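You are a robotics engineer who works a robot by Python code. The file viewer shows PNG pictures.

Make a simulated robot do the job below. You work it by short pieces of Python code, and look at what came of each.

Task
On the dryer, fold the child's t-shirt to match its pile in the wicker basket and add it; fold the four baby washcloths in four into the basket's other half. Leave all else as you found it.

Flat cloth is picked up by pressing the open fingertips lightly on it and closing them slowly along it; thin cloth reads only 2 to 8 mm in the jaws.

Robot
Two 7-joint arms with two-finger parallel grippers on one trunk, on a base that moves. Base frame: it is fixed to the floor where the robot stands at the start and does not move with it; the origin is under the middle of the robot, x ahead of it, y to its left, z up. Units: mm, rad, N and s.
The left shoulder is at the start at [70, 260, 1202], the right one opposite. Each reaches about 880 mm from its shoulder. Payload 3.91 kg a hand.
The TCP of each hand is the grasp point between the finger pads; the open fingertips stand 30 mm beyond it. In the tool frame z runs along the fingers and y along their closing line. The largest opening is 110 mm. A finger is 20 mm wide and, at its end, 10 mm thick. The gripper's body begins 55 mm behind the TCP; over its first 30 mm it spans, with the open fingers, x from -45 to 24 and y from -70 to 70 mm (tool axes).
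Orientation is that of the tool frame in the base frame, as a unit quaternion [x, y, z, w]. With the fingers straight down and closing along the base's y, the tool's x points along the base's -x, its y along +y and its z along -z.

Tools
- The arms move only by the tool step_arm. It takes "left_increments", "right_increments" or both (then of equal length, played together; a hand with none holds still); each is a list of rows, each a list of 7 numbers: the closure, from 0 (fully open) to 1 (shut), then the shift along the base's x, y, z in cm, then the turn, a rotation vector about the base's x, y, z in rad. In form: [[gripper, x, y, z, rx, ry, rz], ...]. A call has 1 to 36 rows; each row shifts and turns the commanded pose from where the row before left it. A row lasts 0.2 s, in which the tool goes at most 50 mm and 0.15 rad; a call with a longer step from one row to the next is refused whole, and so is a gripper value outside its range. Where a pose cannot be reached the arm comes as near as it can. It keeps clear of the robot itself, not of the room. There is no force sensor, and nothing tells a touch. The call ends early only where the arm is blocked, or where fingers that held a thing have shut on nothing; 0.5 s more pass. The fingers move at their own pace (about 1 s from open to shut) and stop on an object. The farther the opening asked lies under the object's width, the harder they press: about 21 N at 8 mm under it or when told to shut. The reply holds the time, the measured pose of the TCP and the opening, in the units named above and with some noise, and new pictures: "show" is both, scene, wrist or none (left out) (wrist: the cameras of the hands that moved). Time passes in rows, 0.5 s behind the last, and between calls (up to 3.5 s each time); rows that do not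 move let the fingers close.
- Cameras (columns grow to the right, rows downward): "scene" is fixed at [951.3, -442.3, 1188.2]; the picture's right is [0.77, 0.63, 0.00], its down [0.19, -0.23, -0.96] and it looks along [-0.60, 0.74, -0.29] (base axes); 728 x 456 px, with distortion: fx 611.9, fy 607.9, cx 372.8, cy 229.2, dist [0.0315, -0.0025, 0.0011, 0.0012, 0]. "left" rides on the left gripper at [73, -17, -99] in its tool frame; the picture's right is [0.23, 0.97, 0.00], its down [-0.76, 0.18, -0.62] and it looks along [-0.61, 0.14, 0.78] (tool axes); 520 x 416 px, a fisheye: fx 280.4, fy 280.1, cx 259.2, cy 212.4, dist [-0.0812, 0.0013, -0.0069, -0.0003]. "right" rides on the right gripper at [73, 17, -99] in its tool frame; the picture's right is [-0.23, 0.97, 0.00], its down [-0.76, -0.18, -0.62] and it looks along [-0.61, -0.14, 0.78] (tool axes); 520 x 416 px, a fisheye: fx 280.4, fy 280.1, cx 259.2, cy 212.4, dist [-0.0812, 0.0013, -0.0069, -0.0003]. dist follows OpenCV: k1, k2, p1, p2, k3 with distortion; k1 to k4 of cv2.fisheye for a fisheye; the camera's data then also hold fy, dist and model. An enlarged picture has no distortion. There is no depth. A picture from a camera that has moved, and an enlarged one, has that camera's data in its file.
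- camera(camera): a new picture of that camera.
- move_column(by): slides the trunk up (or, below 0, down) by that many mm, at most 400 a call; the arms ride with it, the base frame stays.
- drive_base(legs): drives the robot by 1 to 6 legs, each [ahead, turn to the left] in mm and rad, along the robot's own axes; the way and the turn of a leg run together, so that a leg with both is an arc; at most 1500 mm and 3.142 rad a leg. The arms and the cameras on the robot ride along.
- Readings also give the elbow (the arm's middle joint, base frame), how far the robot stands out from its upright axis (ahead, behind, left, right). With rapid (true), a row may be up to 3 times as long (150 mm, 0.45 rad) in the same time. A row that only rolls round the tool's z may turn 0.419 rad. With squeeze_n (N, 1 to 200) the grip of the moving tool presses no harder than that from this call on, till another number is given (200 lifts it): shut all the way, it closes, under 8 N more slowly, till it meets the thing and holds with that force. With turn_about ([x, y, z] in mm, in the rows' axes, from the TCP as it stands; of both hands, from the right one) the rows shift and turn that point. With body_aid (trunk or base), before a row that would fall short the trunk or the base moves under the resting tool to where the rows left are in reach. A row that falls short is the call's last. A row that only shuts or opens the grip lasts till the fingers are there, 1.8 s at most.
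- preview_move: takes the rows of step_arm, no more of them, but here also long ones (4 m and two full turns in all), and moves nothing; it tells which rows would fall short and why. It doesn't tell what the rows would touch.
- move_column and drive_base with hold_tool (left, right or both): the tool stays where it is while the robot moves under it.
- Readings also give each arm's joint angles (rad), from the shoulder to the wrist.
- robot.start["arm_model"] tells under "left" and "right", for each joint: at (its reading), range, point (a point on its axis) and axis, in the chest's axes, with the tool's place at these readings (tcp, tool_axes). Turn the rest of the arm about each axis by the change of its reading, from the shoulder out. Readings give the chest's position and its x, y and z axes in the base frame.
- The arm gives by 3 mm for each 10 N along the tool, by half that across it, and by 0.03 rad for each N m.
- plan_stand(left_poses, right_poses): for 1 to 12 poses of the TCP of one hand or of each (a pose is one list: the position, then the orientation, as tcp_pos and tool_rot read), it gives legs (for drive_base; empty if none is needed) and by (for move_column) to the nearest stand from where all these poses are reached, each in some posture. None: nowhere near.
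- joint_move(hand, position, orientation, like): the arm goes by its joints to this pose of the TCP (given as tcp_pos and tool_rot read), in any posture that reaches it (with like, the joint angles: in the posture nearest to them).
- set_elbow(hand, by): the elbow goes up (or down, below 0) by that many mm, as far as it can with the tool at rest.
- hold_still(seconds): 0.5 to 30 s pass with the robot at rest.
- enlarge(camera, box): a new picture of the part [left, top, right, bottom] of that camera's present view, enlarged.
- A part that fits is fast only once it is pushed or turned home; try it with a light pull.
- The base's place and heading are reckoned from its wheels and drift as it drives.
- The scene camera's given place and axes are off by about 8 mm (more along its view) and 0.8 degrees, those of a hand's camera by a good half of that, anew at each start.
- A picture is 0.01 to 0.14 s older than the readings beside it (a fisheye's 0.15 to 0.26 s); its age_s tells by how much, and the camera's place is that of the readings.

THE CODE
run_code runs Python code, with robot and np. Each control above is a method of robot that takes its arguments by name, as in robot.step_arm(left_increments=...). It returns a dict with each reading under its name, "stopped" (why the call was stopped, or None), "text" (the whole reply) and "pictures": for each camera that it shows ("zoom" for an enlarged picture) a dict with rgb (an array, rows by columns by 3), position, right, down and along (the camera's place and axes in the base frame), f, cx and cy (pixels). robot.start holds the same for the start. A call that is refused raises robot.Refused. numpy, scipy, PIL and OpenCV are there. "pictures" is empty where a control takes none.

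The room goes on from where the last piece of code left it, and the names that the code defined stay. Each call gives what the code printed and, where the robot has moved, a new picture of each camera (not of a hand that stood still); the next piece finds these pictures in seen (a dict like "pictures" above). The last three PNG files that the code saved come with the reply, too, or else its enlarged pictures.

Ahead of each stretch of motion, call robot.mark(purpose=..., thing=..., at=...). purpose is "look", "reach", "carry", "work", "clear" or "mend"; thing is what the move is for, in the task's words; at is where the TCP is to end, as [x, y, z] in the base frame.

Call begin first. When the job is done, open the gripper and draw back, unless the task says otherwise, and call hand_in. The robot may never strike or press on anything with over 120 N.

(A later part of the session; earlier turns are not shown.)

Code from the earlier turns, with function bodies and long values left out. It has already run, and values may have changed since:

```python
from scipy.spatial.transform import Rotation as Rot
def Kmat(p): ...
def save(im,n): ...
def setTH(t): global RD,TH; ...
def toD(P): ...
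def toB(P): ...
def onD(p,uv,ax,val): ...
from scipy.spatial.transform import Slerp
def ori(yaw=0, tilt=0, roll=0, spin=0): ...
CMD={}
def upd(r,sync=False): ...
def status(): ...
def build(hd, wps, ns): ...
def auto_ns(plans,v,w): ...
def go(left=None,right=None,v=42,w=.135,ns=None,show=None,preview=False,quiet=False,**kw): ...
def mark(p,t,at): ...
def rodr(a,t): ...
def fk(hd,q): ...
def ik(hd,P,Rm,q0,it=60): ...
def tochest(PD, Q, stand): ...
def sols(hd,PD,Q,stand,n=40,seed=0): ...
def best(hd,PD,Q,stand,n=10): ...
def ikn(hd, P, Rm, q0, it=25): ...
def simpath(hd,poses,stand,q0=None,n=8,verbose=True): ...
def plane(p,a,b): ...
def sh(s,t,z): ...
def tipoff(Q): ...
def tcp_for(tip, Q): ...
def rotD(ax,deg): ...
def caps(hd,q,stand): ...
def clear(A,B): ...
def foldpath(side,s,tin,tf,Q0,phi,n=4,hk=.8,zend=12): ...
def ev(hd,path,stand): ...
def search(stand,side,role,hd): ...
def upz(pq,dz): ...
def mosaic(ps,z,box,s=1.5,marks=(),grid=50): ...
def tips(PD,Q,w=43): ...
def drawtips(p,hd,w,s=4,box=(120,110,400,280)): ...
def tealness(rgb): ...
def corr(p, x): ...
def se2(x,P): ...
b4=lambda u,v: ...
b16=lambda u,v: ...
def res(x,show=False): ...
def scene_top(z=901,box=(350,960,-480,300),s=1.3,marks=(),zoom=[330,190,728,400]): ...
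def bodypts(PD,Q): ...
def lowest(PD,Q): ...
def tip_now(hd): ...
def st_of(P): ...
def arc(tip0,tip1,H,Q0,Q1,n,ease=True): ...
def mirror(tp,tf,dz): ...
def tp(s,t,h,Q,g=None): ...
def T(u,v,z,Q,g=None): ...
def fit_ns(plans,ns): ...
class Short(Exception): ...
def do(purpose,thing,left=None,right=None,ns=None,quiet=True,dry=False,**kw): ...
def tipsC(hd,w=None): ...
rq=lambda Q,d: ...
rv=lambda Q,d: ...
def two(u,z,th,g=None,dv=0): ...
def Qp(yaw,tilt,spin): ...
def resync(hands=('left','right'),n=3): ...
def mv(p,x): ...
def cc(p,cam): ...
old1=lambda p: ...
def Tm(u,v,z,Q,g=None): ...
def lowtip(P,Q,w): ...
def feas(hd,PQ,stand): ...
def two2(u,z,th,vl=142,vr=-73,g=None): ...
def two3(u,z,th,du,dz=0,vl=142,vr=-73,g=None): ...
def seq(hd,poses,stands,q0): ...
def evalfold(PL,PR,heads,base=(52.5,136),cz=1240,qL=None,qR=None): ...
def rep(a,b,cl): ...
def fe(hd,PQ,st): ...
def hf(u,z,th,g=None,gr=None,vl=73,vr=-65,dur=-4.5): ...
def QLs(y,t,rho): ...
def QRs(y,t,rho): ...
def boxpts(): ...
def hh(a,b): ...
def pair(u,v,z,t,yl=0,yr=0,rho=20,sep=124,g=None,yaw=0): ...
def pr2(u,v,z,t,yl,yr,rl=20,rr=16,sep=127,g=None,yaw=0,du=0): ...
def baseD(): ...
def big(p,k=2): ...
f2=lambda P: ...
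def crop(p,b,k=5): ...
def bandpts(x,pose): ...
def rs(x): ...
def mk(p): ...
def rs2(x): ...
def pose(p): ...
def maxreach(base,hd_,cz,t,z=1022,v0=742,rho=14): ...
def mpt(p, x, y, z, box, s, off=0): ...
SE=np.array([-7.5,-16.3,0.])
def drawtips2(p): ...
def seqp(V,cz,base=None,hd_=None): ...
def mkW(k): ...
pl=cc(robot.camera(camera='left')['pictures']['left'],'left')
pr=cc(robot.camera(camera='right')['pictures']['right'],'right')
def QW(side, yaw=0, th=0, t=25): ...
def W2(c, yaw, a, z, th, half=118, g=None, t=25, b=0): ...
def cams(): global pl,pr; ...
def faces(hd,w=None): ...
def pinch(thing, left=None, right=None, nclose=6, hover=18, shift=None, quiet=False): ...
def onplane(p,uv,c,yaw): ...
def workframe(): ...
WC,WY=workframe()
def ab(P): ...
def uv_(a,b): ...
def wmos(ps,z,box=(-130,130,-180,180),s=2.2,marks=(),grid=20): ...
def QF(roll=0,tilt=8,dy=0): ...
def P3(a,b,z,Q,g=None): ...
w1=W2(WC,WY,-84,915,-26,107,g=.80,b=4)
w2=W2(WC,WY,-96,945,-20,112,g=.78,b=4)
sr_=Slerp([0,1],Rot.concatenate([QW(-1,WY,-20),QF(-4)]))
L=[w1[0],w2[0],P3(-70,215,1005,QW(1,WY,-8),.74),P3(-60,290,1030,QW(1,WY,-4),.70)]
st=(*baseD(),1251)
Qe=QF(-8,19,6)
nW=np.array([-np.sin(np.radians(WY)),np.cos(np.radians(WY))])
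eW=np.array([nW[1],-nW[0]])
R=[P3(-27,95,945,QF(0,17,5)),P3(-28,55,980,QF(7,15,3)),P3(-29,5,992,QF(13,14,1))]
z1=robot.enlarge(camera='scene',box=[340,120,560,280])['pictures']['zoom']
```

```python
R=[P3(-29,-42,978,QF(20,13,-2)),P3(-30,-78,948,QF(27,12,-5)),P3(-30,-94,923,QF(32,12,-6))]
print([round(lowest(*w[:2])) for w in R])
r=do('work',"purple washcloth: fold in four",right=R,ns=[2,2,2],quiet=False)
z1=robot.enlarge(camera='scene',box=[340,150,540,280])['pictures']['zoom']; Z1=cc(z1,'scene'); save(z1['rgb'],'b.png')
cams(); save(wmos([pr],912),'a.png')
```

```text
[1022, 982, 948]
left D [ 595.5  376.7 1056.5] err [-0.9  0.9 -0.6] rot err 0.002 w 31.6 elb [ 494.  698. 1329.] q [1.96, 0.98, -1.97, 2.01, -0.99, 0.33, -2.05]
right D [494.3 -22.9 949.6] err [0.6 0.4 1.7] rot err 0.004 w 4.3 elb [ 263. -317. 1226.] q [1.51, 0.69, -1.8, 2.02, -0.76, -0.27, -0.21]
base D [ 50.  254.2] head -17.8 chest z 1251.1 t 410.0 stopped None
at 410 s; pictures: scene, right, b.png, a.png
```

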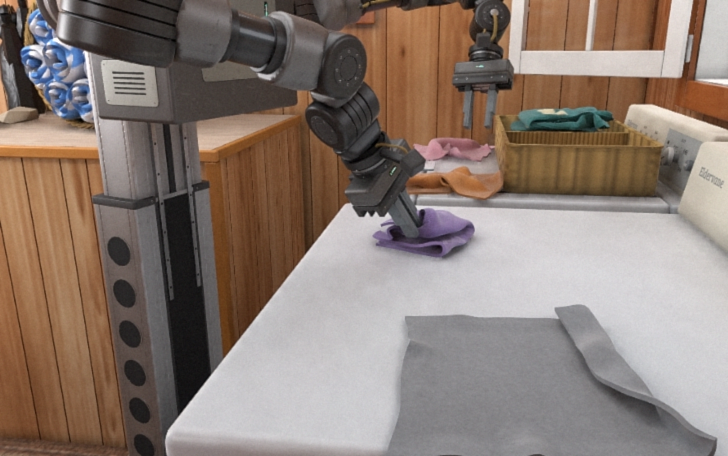

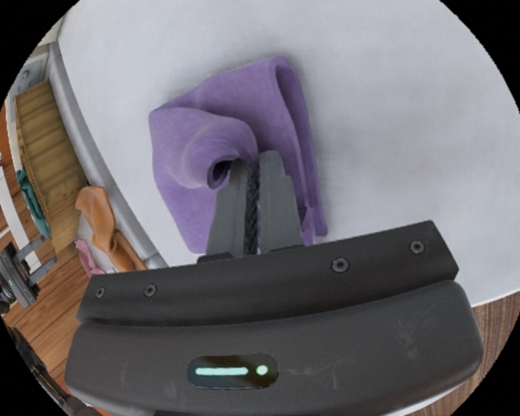

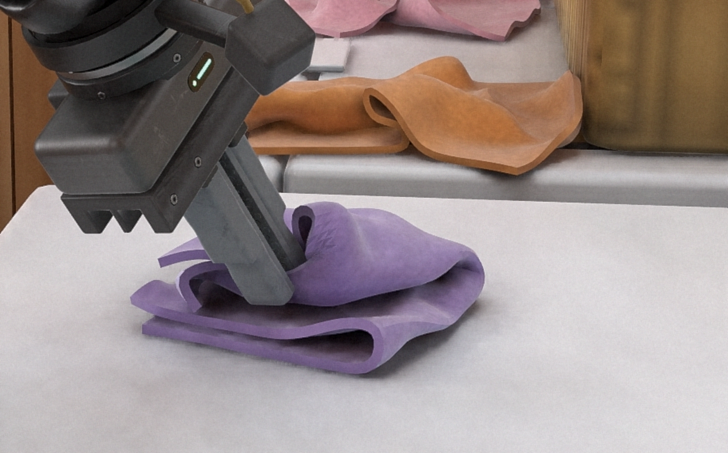

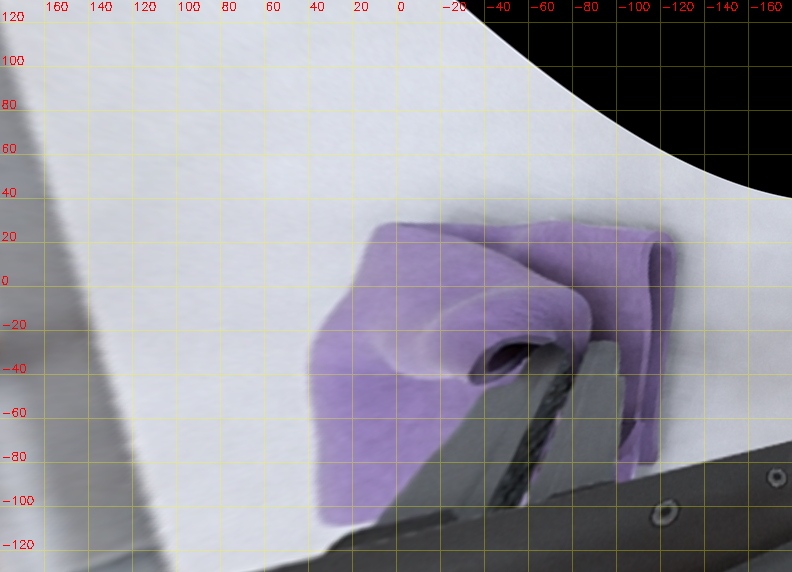

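```python
R=[P3(-29,-102,923,QF(33,12,-22)),P3(-24,-106,923,QF(33,12,-28),.82),P3(5,-122,928,QF(30,12,-28),.82),P3(25,-150,945,QF(24,12,-22),.80),P3(0,-190,1010,QF(14,12,-5),.76)]
print([round(lowest(*w[:2])) for w in R])
r=do('work',"purple washcloth: smooth the top corner",right=R,ns=[2,3,2,2,2],quiet=False)
z1=robot.enlarge(camera='scene',box=[350,170,510,275])['pictures']['zoom']; Z1=cc(z1,'scene'); save(z1['rgb'],'b.png')
cams(); save(wmos([pr],915,box=(-130,80,-170,70),s=3),'a.png')
```

```text
[947, 947, 957, 984, 1065]
left D [ 595.2  376.5 1056.6] err [-1.2  0.7 -0.5] rot err 0.002 w 31.6 elb [ 495.  697. 1329.] q [1.96, 0.98, -1.97, 2.01, -0.99, 0.33, -2.05]
right D [ 497.  -116.8 1040. ] err [ 0.6 -0.5  1.5] rot err 0.005 w 26.5 elb [ 254. -317. 1324.] q [1.83, 0.7, -1.83, 1.95, -1.13, 0.0, -0.19]
base D [ 50.  254.2] head -17.8 chest z 1251.9 t 412.8 stopped None
at 413 s; pictures: scene, right, b.png, a.png
```

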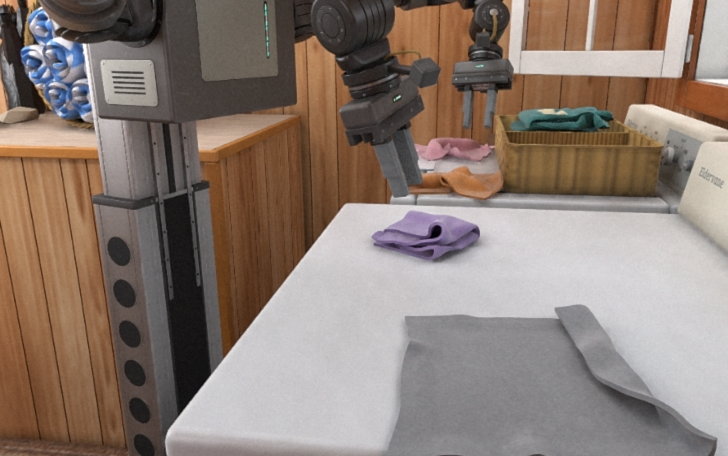

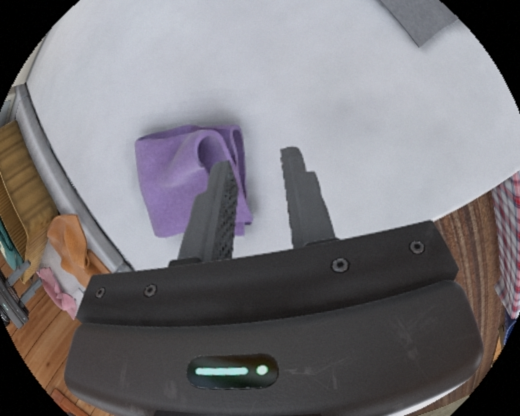

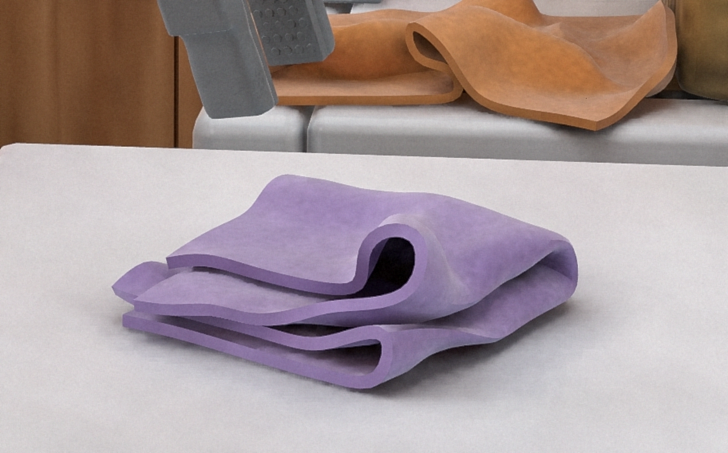

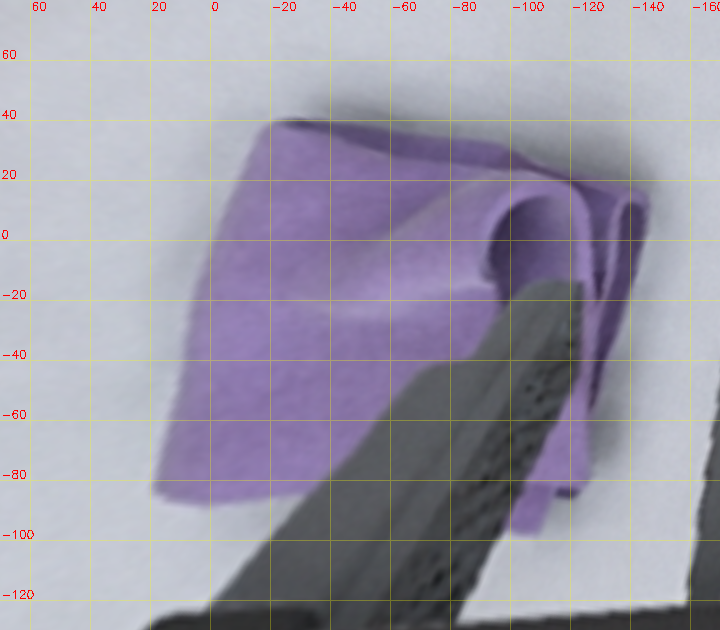

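```python
Qc=QW(1,WY-4,-16,18)
sr_=Slerp([0,1],Rot.concatenate([CMD['right'][1],QW(-1,WY,0)]))
L=[P3(-75,100,1020,QW(1,WY-2,-10,22),.70),P3(-78,-56,965,Qc,.68)]
R=[P3(-25,-250,1050,sr_(.55),.75),P3(-50,-265,1075,sr_(1),.75)]
seqp(list(zip(L,R)),1250)
r=do('reach',"folded purple washcloth's open edge",left=L,right=R,quiet=False)
cams(); save(wmos([pl,pr],912,box=(-130,80,-170,70),s=3,marks=faces('left')),'a.png')
```

```text
L err [0 0] mar [0.3 0.4] | R err [0 0] mar [0.4 0.4] | clr [294 162]
  hh [284, 165] low [1069, 1010]
left D [466.8  51.5 991.3] err [-0.8  0.8 -1.1] rot err 0.001 w 34.3 elb [ 540.  343. 1322.] q [1.78, 0.01, -1.9, 1.91, -0.95, -0.24, -1.4]
right D [ 431.3 -180.8 1102.8] err [ 0.8 -0.4  0.6] rot err 0.006 w 26.5 elb [ 160. -360. 1349.] q [2.03, 0.95, -1.92, 1.89, -1.12, 0.5, -2.09]
base D [ 50.  254.2] head -17.8 chest z 1250.9 t 415.9 stopped None
at 416 s; pictures: scene, right, left, a.png
```

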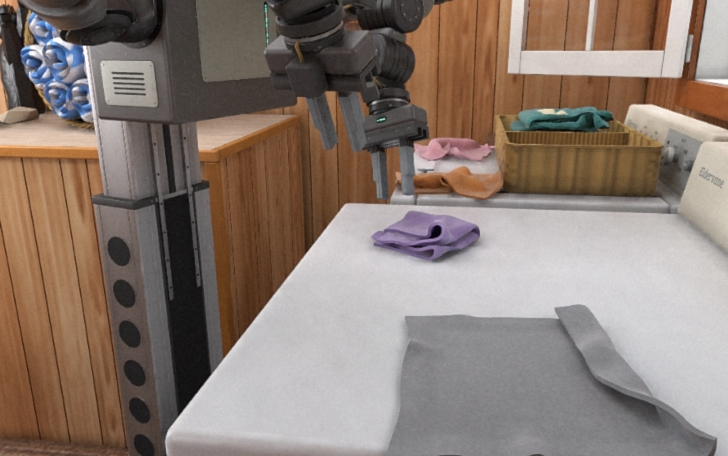

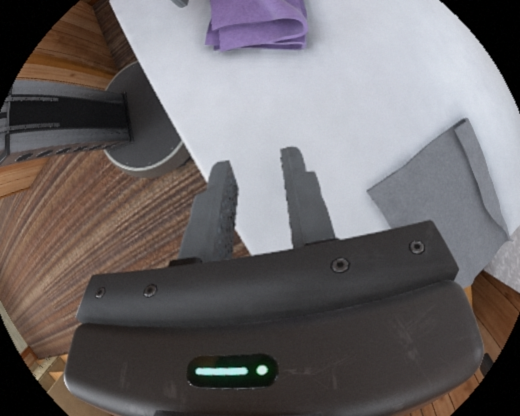

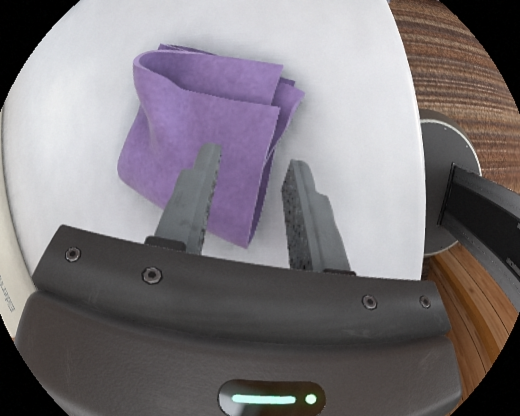

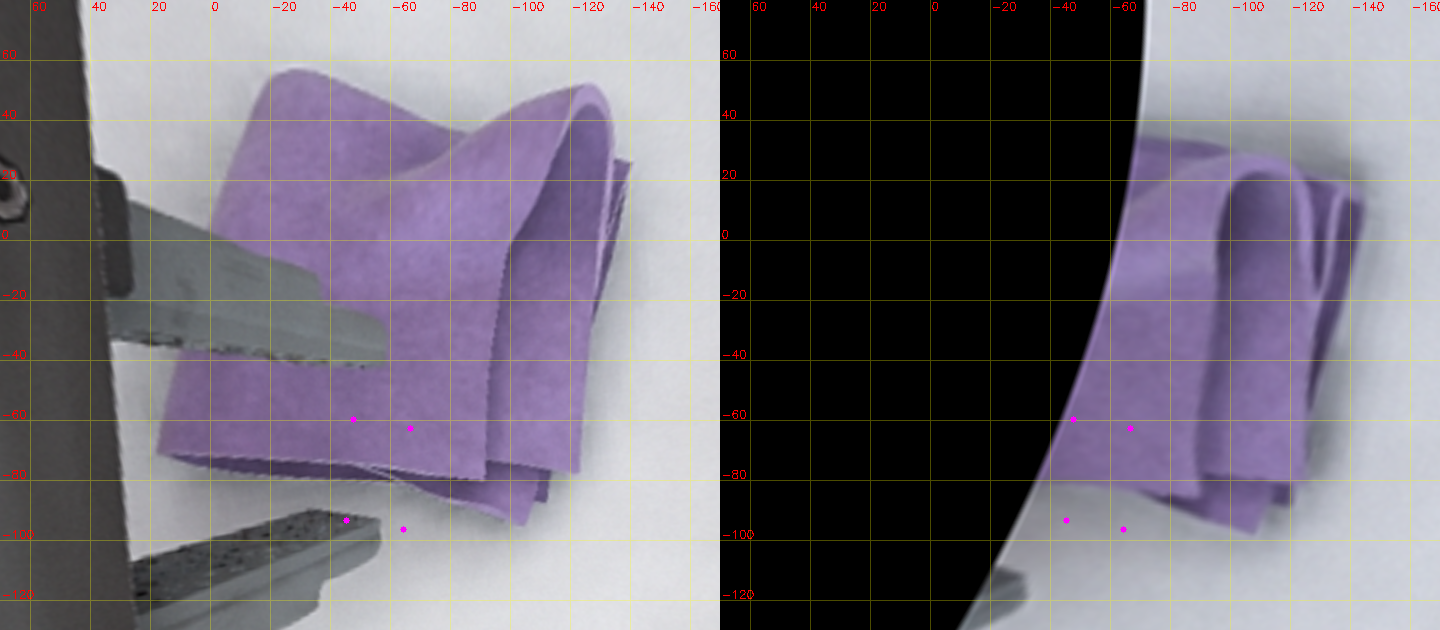

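```python
Qc=QW(1,WY-4,-20,14)
r=pinch("folded purple washcloth's open edge",left=(*uv_(-70,-57),910.5,Qc,.69,np.r_[eW,-1.]),nclose=7,hover=22)
r=do('carry',"folded purple washcloth",left=[P3(-58,-54,960,QW(1,WY-2,-20,12))],ns=[3],quiet=False)
z1=robot.enlarge(camera='scene',box=[340,130,540,280])['pictures']['zoom']; Z1=cc(z1,'scene'); save(z1['rgb'],'b.png')
```

```text
left D [483.8  43.2 940.7] err [-0.9  1.   3.8] rot err 0.005 w 7.8 elb [ 534.  317. 1288.] q [1.7, -0.06, -1.99, 1.8, -0.95, -0.35, -1.45]
right D [ 430.5 -180.1 1103.7] err [0.1 0.3 1.5] rot err 0.007 w 26.5 elb [ 160. -360. 1349.] q [2.03, 0.95, -1.92, 1.89, -1.12, 0.5, -2.09]
base D [ 50.  254.2] head -17.8 chest z 1250.9 t 419.1 stopped None
left D [482.1  45.7 986.4] err [-1.7  1.5 -1.2] rot err 0.007 w 6.6 elb [ 526.  313. 1326.] q [1.8, -0.07, -1.92, 1.84, -1.05, -0.26, -1.32]
right D [ 431.5 -180.8 1103.3] err [ 1.  -0.4  1.1] rot err 0.005 w 26.5 elb [ 160. -360. 1349.] q [2.03, 0.95, -1.92, 1.89, -1.12, 0.5, -2.09]
base D [ 50.  254.2] head -17.8 chest z 1250.9 t 420.9 stopped None
at 421 s; pictures: scene, left, b.png
```

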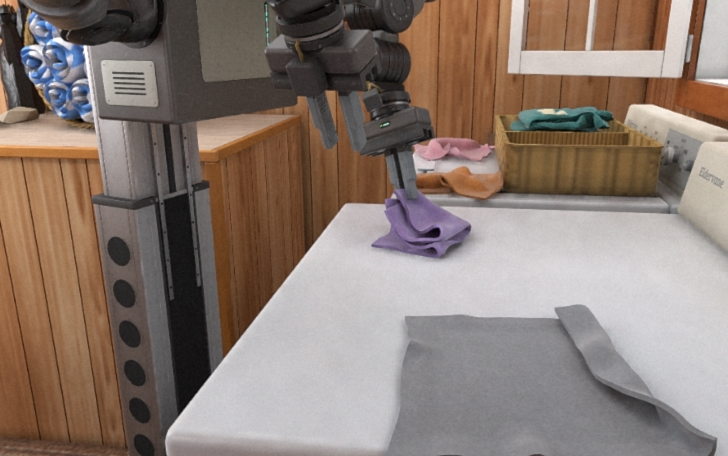

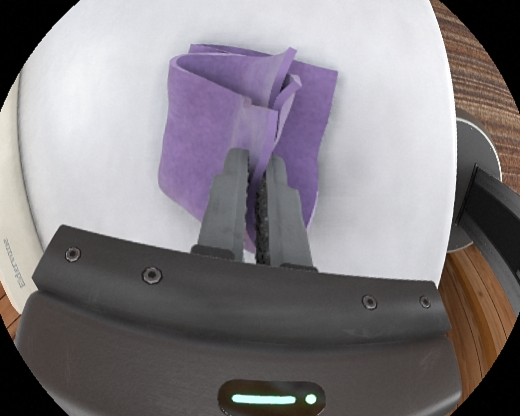

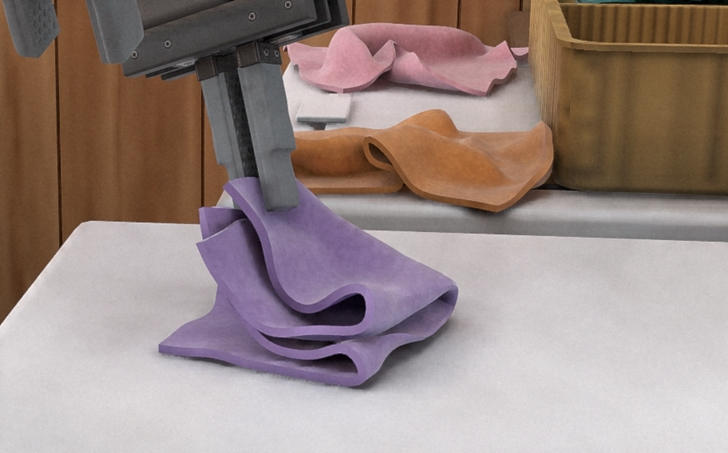

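```python
Qc=QW(1,WY-4,-22,14); QA=QF(-8,10,-14)
sl_=Slerp([0,1],Rot.concatenate([Qc,QA]))
L=[P3(-66,-56,935,Qc),P3(-70,-57,921,Qc),P3(-77,-56,921,Qc,.79),P3(-98,-54,932,Qc,.79),P3(-80,-30,975,sl_(.35),.72),P3(-22,-2,972,QA,.62)]
r=do('mend',"folded purple washcloth: grip anew at its fold",left=L,ns=[2,1,3,2,4,6],quiet=False)
z1=robot.enlarge(camera='scene',box=[350,170,510,275])['pictures']['zoom']; Z1=cc(z1,'scene'); save(z1['rgb'],'b.png')
cams(); save(wmos([pl,pr],915,box=(-130,80,-170,70),s=3,marks=faces('left')),'a.png')
```

```text
left D [ 537.7   81.  1000.5] err [-1.4  1.2 -0.8] rot err 0.003 w 41.3 elb [ 550.  365. 1304.] q [1.73, 0.08, -1.78, 1.66, -1.19, 0.0, -0.22]
right D [ 431.3 -181.  1103.2] err [ 0.9 -0.5  1. ] rot err 0.005 w 26.5 elb [ 160. -360. 1349.] q [2.03, 0.95, -1.92, 1.89, -1.12, 0.5, -2.09]
base D [ 50.  254.2] head -17.8 chest z 1250.3 t 425.3 stopped None
at 425 s; pictures: scene, left, b.png, a.png
```

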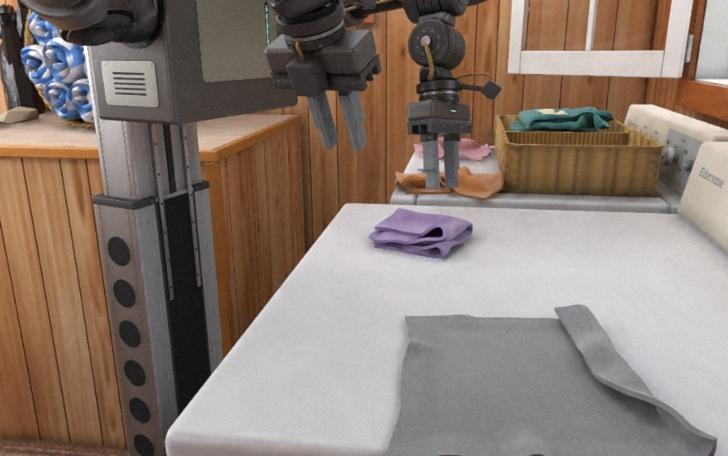

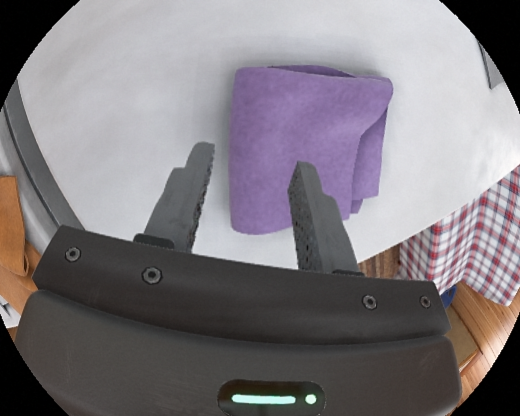

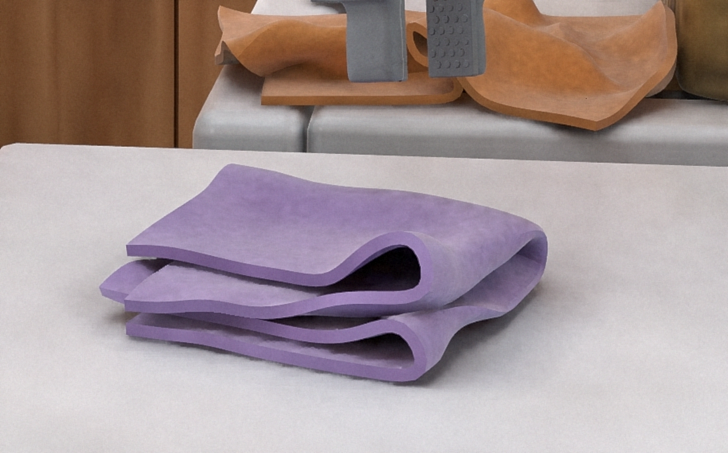

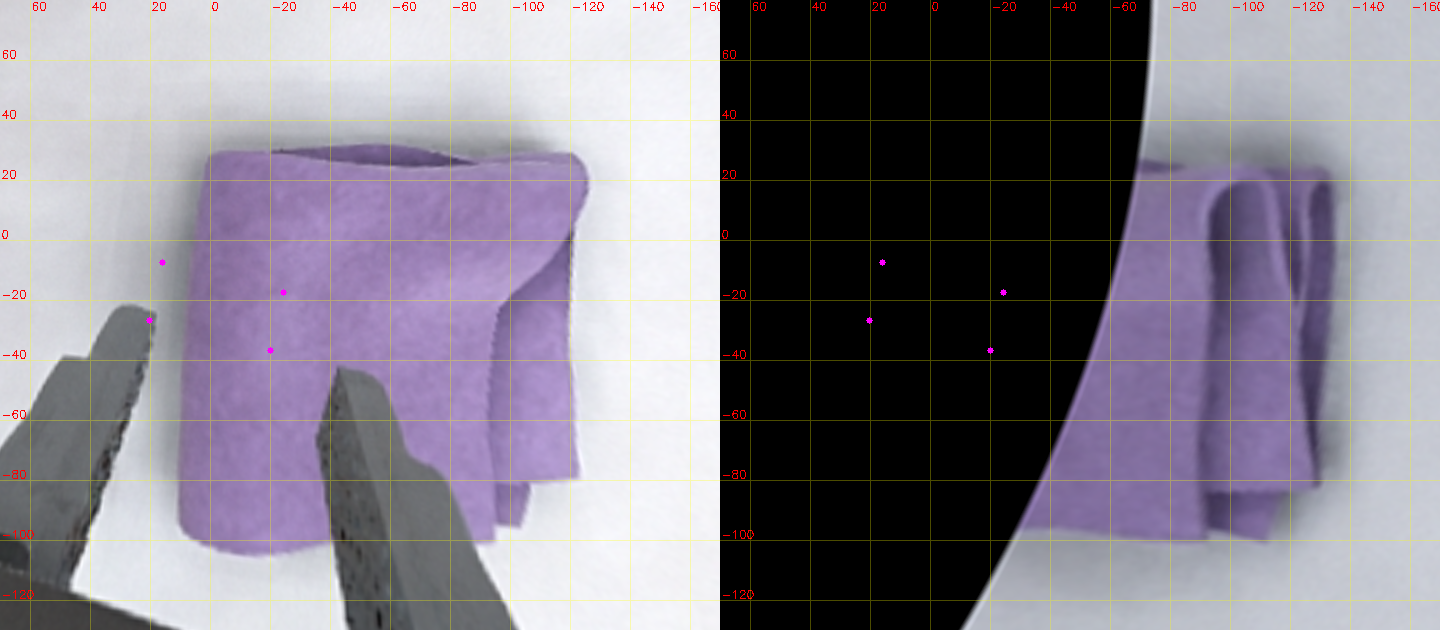

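```python
QA=QF(-11,10,-4)
r=pinch("folded purple washcloth's thick fold",left=(*uv_(-34,-4),911,QA,.675,np.r_[-nW,0.]),nclose=7,hover=28)
L=[P3(-34,-20,955,QF(-12,10,-4)),P3(-32,-45,1010,QF(-14,11,-2)),P3(-20,-30,1075,QF(-16,12,3))]
r=do('carry',"folded purple washcloth",left=L,ns=[2,2,2],quiet=False)
z1=robot.enlarge(camera='scene',box=[340,60,600,280])['pictures']['zoom']; Z1=cc(z1,'scene'); save(z1['rgb'],'b.png')
cams(); save(pr['rgb'],'a.png')
```

```text
left D [520.5  71.2 940.9] err [-1.8  1.9  0.9] rot err 0.010 w 10.5 elb [ 552.  356. 1256.] q [1.59, 0.06, -1.81, 1.65, -1.12, -0.17, -0.04]
right D [ 431.1 -180.7 1103.4] err [ 0.6 -0.3  1.2] rot err 0.005 w 26.5 elb [ 161. -361. 1351.] q [2.02, 0.95, -1.92, 1.89, -1.12, 0.49, -2.09]
base D [ 50.  254.2] head -17.8 chest z 1254.8 t 428.7 stopped None
left D [ 529.    57.1 1102.9] err [-1.7  1.5 -0.3] rot err 0.005 w 9.4 elb [ 537.  371. 1371.] q [1.9, 0.08, -1.68, 1.71, -1.2, 0.07, 0.19]
right D [ 431.3 -180.8 1103.4] err [ 0.8 -0.4  1.2] rot err 0.005 w 26.5 elb [ 160. -360. 1349.] q [2.03, 0.95, -1.92, 1.89, -1.12, 0.5, -2.09]
base D [ 50.  254.2] head -17.8 chest z 1251.0 t 430.4 stopped None
at 431 s; pictures: scene, left, b.png, a.png
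```

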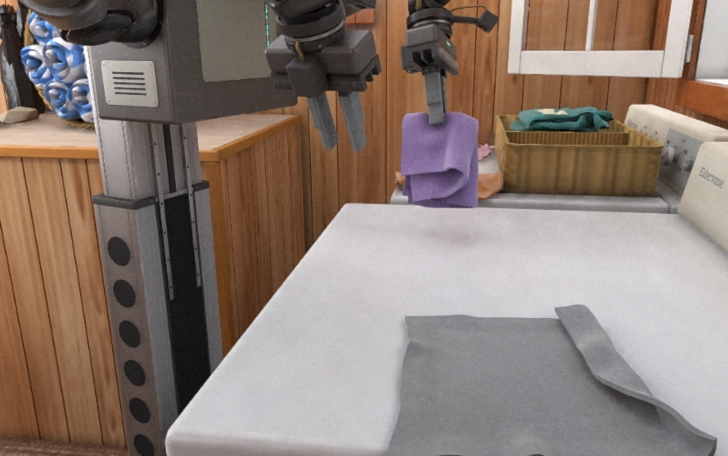

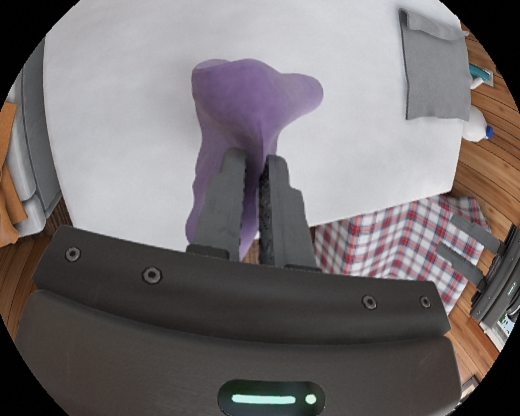

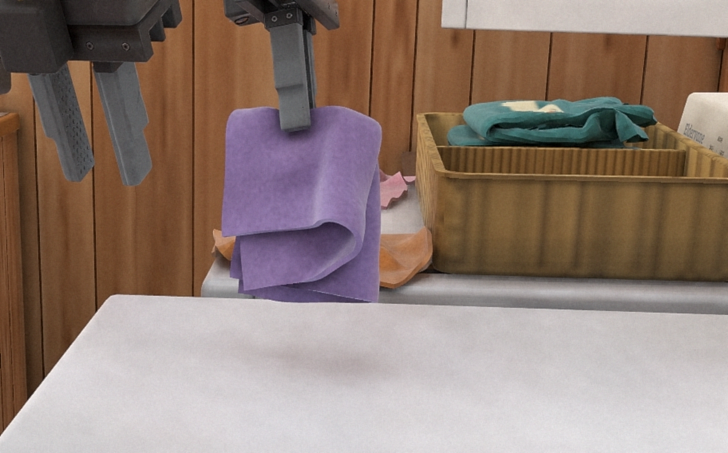

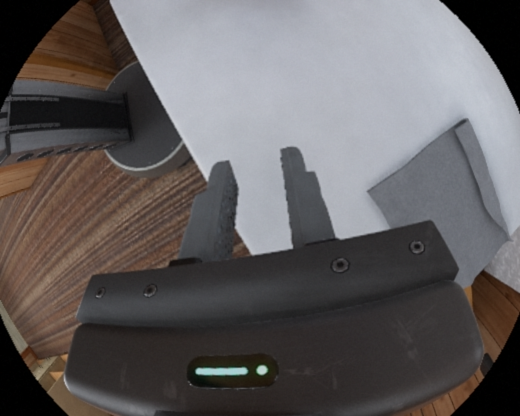

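```python
def QB(roll,tilt,yaw=1.5): return Rot.from_euler('z',np.radians(yaw))*rq(ori(0,tilt,0,180),roll)
st=(*baseD(),1251)
for t in(10,14,18,22): print(t,[round(fe('left',Tm(u,v,z,QB(r_,t)),st),2) for u,v,z,r_ in[(850,440,1150,-14),(850,420,1035,-16),(850,508,930,-6)]])
L=[Tm(640,215,1140,QB(-16,13,-8)),Tm(790,430,1160,QB(-14,16))]
r=do('carry',"folded purple washcloth to the basket's empty half",left=L,quiet=False)
cams()
zl=cc(robot.enlarge(camera='left',box=[0,0,200,416])['pictures']['zoom'],'left')
save(np.hstack([mosaic([pl],z_,(620,980,320,680),2,grid=20) for z_ in(1000,907)]),'a.png')
z1=robot.enlarge(camera='scene',box=[470,20,700,210])['pictures']['zoom']; Z1=cc(z1,'scene'); save(drawtips2(Z1),'b.png')
```

```text
10 [np.float64(0.22), np.float64(0.39), np.float64(0.36)]
14 [np.float64(0.31), np.float64(0.42), np.float64(0.38)]
18 [np.float64(0.36), np.float64(0.45), np.float64(0.38)]
22 [np.float64(0.38), np.float64(0.47), np.float64(0.39)]
left D [ 779.7  437.9 1187.4] err [-1.8  1.1 -0.6] rot err 0.004 w 9.4 elb [ 506.  632. 1403.] q [2.16, 0.76, -2.03, 1.35, -1.25, 0.34, -0.57]
right D [ 431.5 -180.9 1103.2] err [ 1.  -0.5  1. ] rot err 0.005 w 26.5 elb [ 160. -360. 1349.] q [2.03, 0.95, -1.92, 1.89, -1.12, 0.5, -2.09]
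base D [ 50.  254.2] head -17.8 chest z 1250.2 t 436.3 stopped None
at 437 s; pictures: scene, left, a.png, b.png
```

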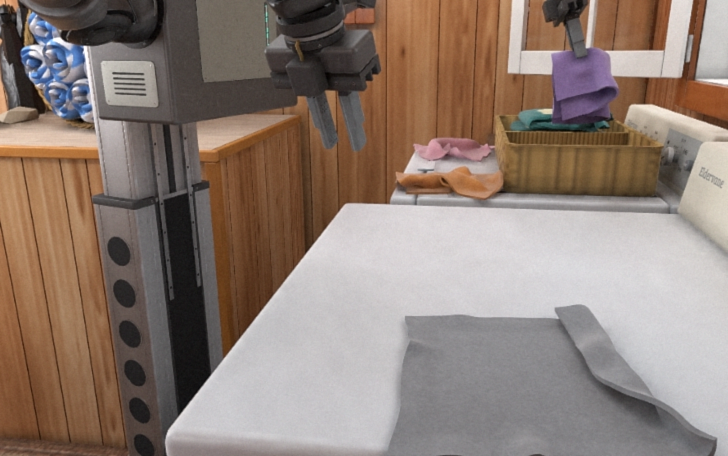

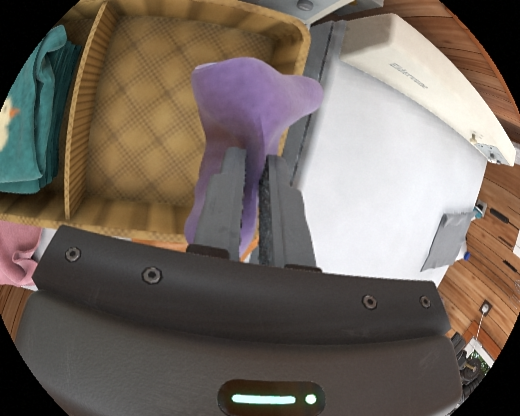

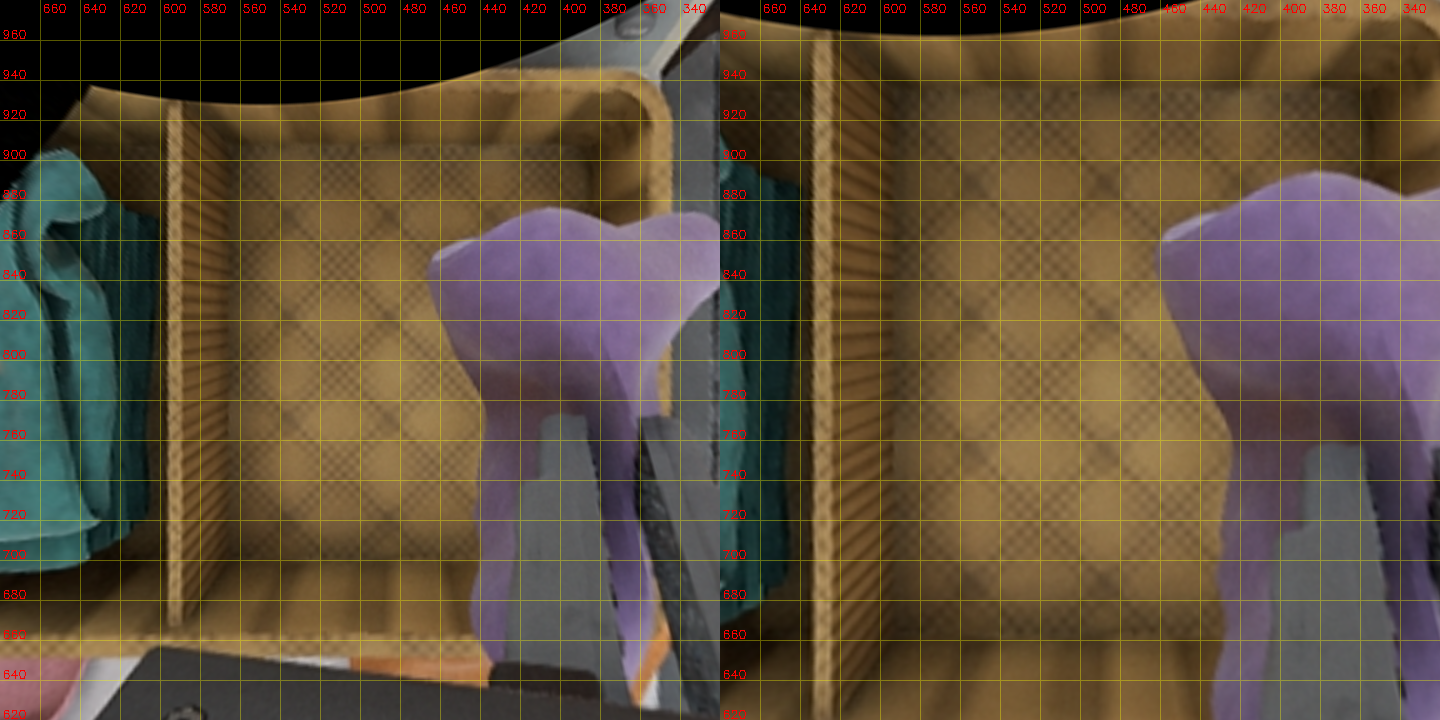

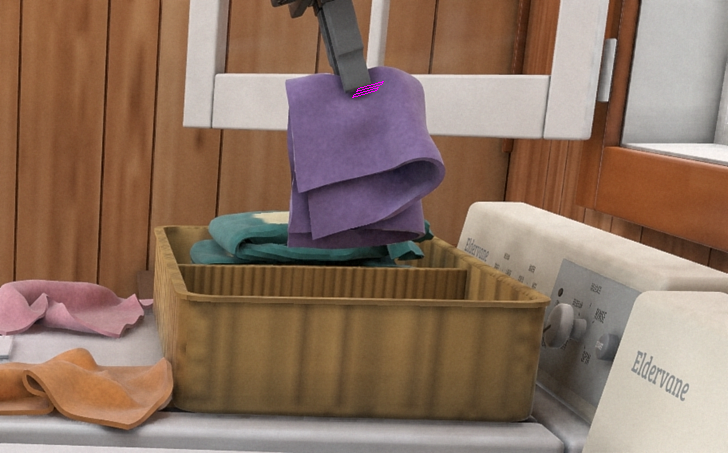

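```python
def rotSE(deg):
    global SE
    u,v,_=baseD(); a=np.radians(deg); c,s=np.cos(a),np.sin(a); p=np.array(SE[:2])-[u,v]
    SE=np.array([c*p[0]-s*p[1]+u,s*p[0]+c*p[1]+v,SE[2]+a])
SE_washer=SE.copy(); rotSE(-1.3); SE_dryer=SE.copy()
L=[Tm(852,432,1135,QB(-14,12,0)),Tm(856,412,1075,QB(-15,11,0)),Tm(857,402,1042,QB(-15,11,0)),Tm(858,440,1003,QB(-12,11,0)),Tm(858,485,963,QB(-7,11,0)),Tm(858,513,935,QB(-2,11,0))]
print([round(lowest(*w[:2])) for w in L])
r=do('carry',"folded purple washcloth into the basket",left=L,ns=[2,2,2,2,2,2],quiet=False)
cams(); save(mosaic([pl],920,(740,960,330,620),3,grid=20,marks=faces('left')),'a.png')
z1=robot.enlarge(camera='scene',box=[470,20,700,210])['pictures']['zoom']; Z1=cc(z1,'scene'); save(drawtips2(Z1),'b.png')
```

```text
[1190, 1129, 1096, 1062, 1029, 1007]
left D [850.6 515.2 963.5] err [-1.7  1.2 -0.9] rot err 0.005 w 9.0 elb [ 563.  562. 1275.] q [1.7, 0.59, -2.22, 0.79, -1.01, 0.4, -0.92]
right D [ 431.5 -180.7 1103.3] err [ 1.  -0.3  1.1] rot err 0.005 w 26.5 elb [ 160. -360. 1349.] q [2.03, 0.95, -1.92, 1.89, -1.12, 0.5, -2.09]
base D [ 50.  254.2] head -17.8 chest z 1250.2 t 442.0 stopped None
at 442 s; pictures: scene, left, a.png, b.png
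```

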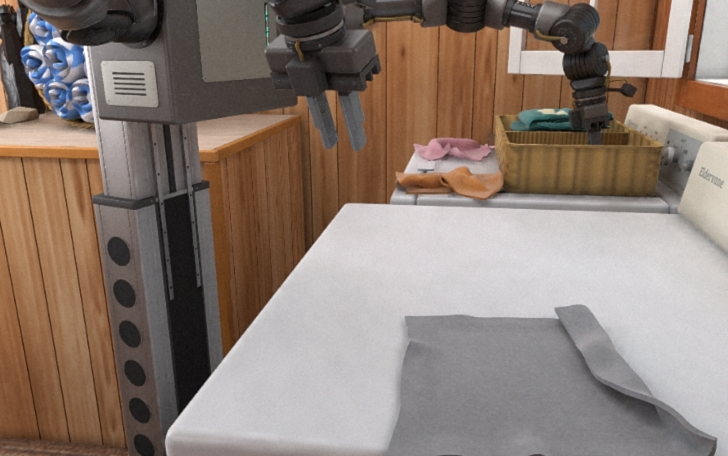

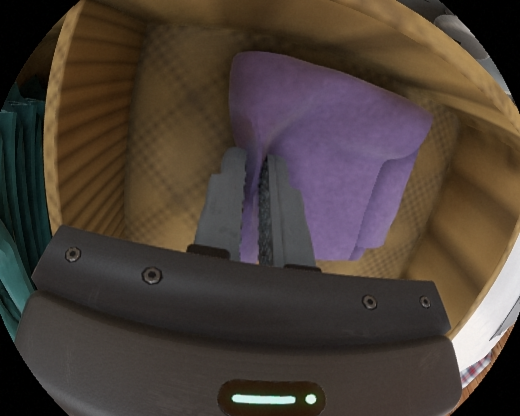

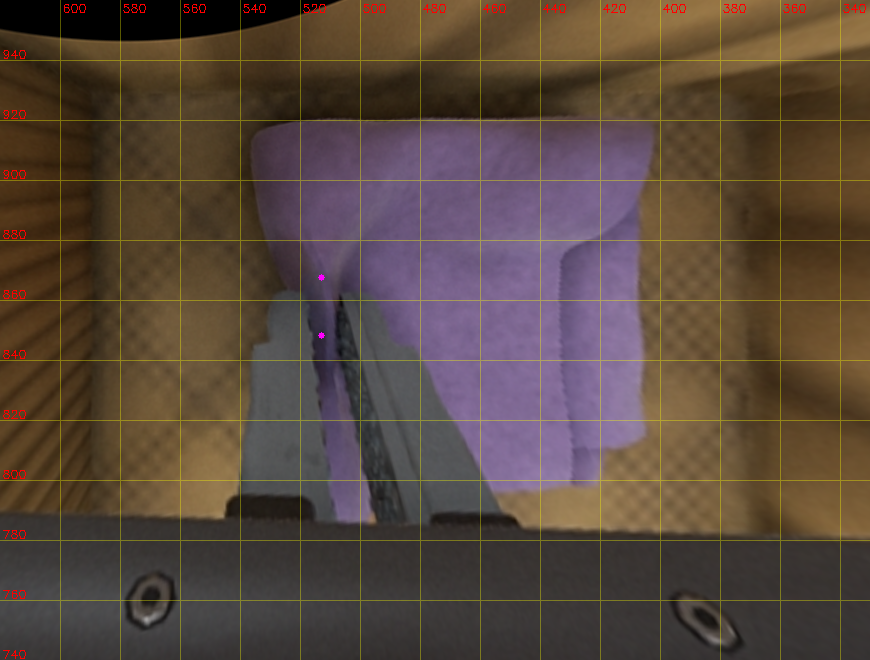

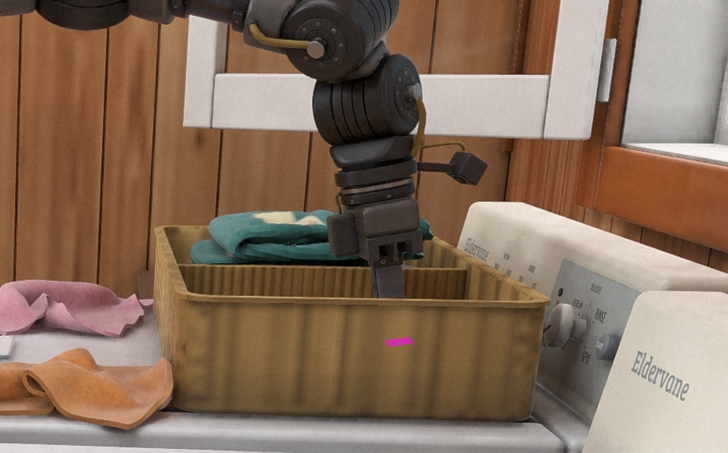

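```python
L=[Tm(858,521,935,QB(-2,11,0),.72),Tm(857,536,952,QB(0,11,0),.72),Tm(840,515,1040,QB(0,12,0),.72),Tm(790,440,1090,QB(-3,14,-12),.72)]
r=do('clear',"folded purple washcloth",left=L,ns=[3,2,3,3],quiet=False)
cams(); save(mosaic([pl],920,(640,960,330,620),2.4,grid=20),'a.png')
zs=cc(robot.enlarge(camera='scene',box=[340,270,728,456])['pictures']['zoom'],'scene')
zr=cc(robot.enlarge(camera='right',box=[330,90,520,300])['pictures']['zoom'],'right')
save(mosaic([zr,pr,zs],903,(440,800,-560,-200),1.5,grid=50),'b.png')
```

```text
left D [ 781.5  444.  1118.4] err [-1.7  1.  -0.7] rot err 0.009 w 30.8 elb [ 526.  612. 1375.] q [2.04, 0.71, -2.04, 1.33, -1.27, 0.26, -0.84]
right D [ 431.7 -180.7 1103.2] err [ 1.2 -0.3  1. ] rot err 0.005 w 26.5 elb [ 160. -360. 1349.] q [2.03, 0.95, -1.92, 1.89, -1.12, 0.5, -2.09]
base D [ 50.  254.2] head -17.8 chest z 1250.8 t 444.9 stopped None
at 445 s; pictures: scene, left, a.png, b.png
```

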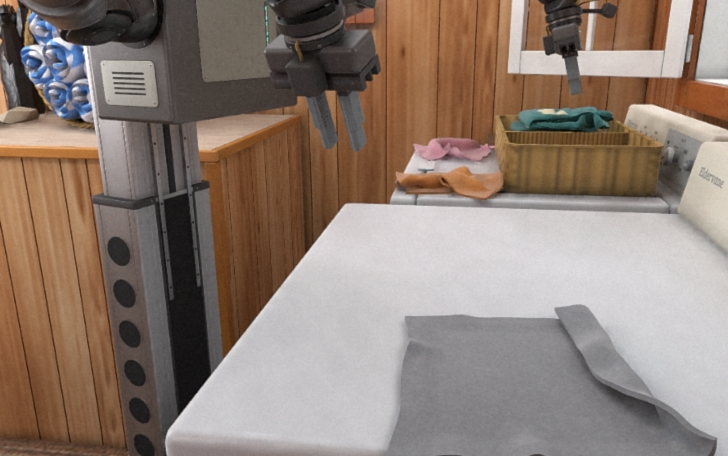

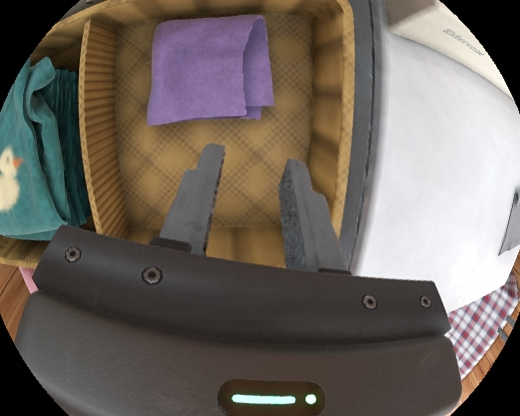

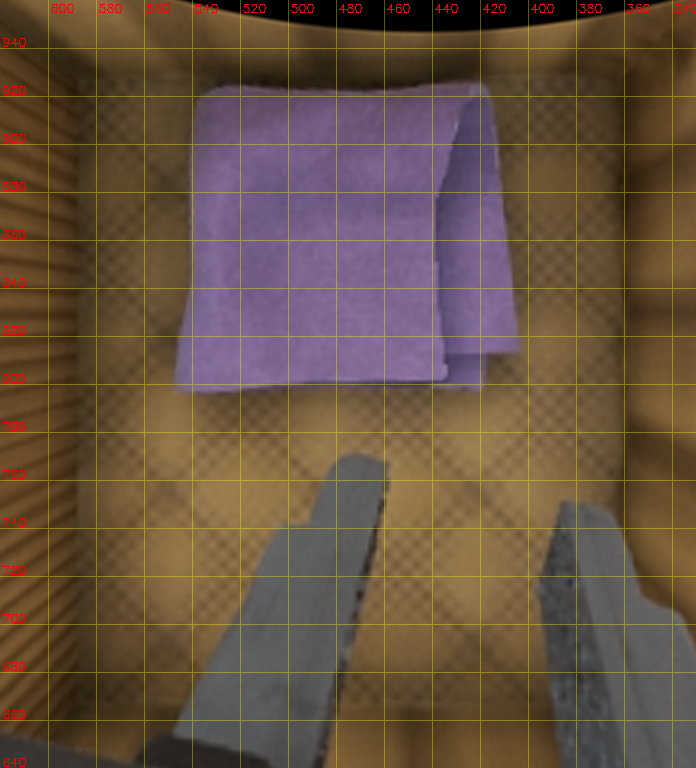

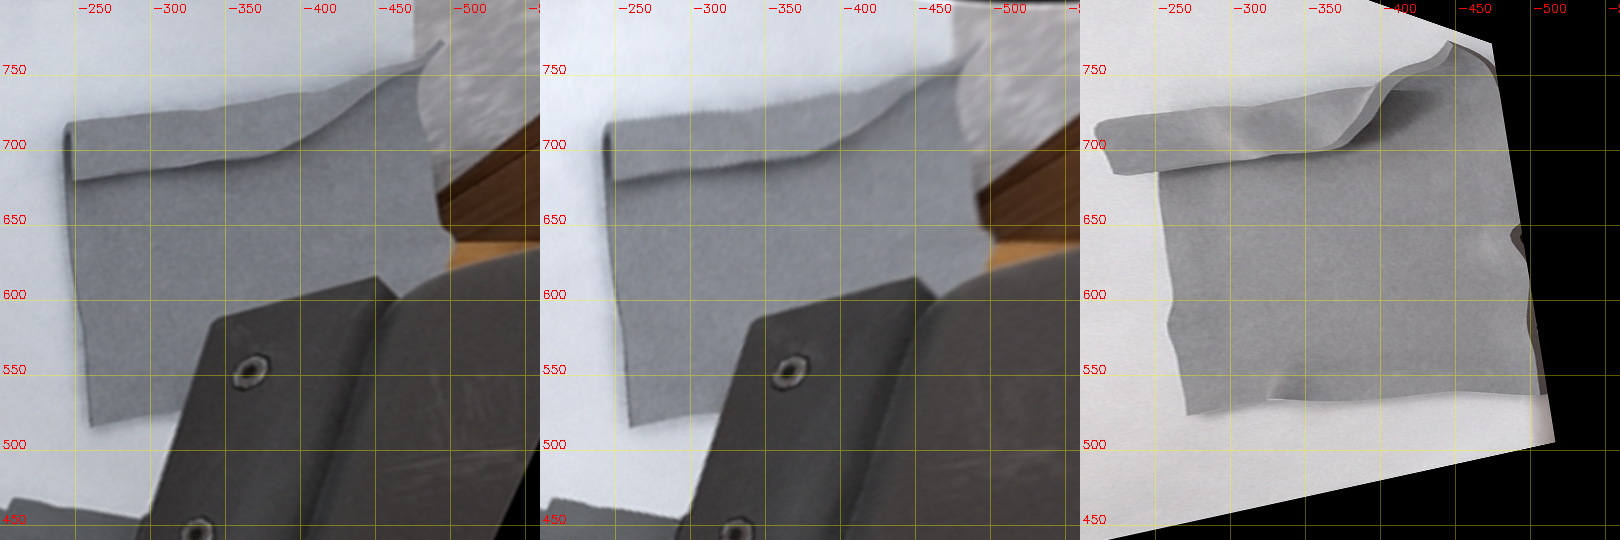

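```python
Qs_=QW(-1,-8,-14,12)
p=Tm(606,-273,0,Qs_); zc=902.0-lowtip(p[0],p[1],27); print(zc)
QLg=QW(1,2,-4); sl_=Slerp([0,1],Rot.concatenate([CMD['left'][1],QLg]))
L=[Tm(660,300,1085,sl_(.55),.755),Tm(580,230,1040,sl_(.9),.755),Tm(560,210,1025,sl_(1),.755)]
R=[Tm(560,-255,985,Qs_,.755),Tm(606,-273,zc+14,Qs_),Tm(606,-273,zc,Qs_)]
seqp(list(zip(L,R)),1251)
r=do('reach',"grey washcloth's left edge",left=L,right=R,ns=[6,3,2],quiet=False)
```

```text
908.5732854601395
L err [0 0 0] mar [0.3 0.4 0.4] | R err [0 0 0] mar [0.4 0.4 0.4] | clr [400 400 389]
  hh [464, 416, 403] low [1040, 977, 963]
left D [ 555.5  223.6 1051.2] err [-2.2  1.  -0.9] rot err 0.007 w 28.1 elb [ 551.  563. 1346.] q [1.89, 0.6, -1.89, 2.12, -0.92, -0.03, -1.28]
right D [ 599.  -278.2  939.1] err [ 0.9 -0.   2.1] rot err 0.001 w 26.5 elb [ 299. -289. 1266.] q [1.66, 0.56, -2.11, 1.06, -0.85, 0.4, -2.69]
base D [ 50.  254.2] head -17.8 chest z 1251.9 t 447.7 stopped None
at 448 s; pictures: scene, right, left
```

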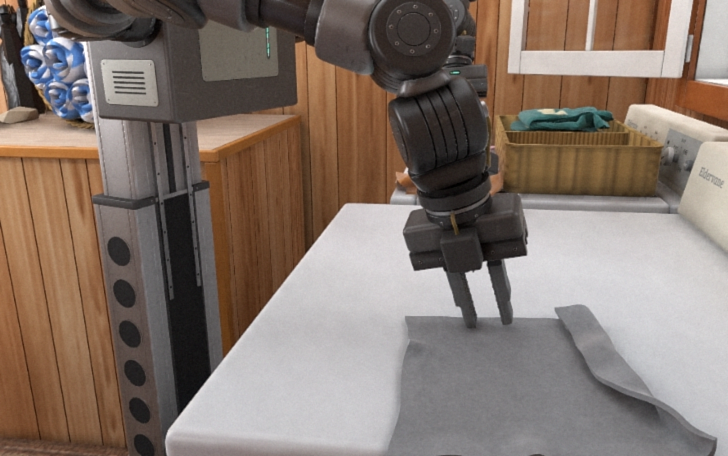

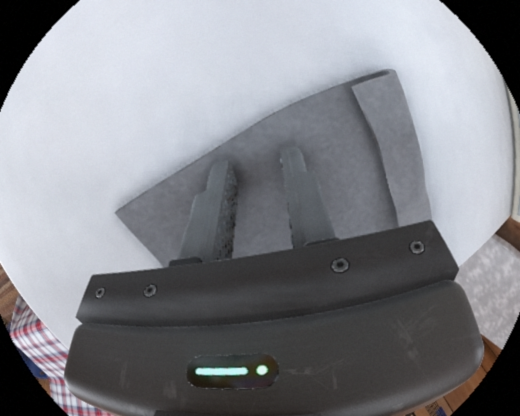

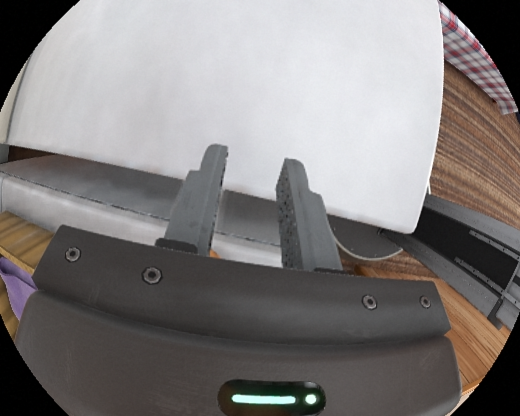

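```python
R=[Tm(606,-262,zc-.8,Qs_),Tm(603,-100,zc-.8,Qs_),Tm(600,55,zc-.8,Qs_)]
L=[Tm(560,212,1025,sl_(1)),Tm(558,250,1025,sl_(1)),Tm(555,285,1025,sl_(1))]
seqp(list(zip(L,R)),1251)
r=do('carry',"grey washcloth: slide it to the folding place",left=L,right=R,ns=[1,6,6],quiet=False)
cams(); save(wmos([pl,pr],903,box=(-140,200,-220,200),s=1.8),'a.png')
```

```text
L err [0 0 0] mar [0.4 0.3 0.3] | R err [0 0 0] mar [0.3 0.4 0.5] | clr [380 264 147]
  hh [394, 277, 174] low [962, 962, 962]
left D [ 551.1  298.8 1051.2] err [-1.5  1.2 -0.9] rot err 0.006 w 28.1 elb [ 526.  642. 1336.] q [1.91, 0.81, -1.9, 2.24, -0.94, -0.01, -1.39]
right D [593.3  50.1 938.8] err [1.2 0.3 2.6] rot err 0.002 w 26.5 elb [ 382. -168. 1265.] q [1.63, 0.18, -1.91, 1.52, -0.95, -0.07, -1.99]
base D [ 50.  254.2] head -17.8 chest z 1251.9 t 450.9 stopped None
at 451 s; pictures: scene, right, left, a.png
```

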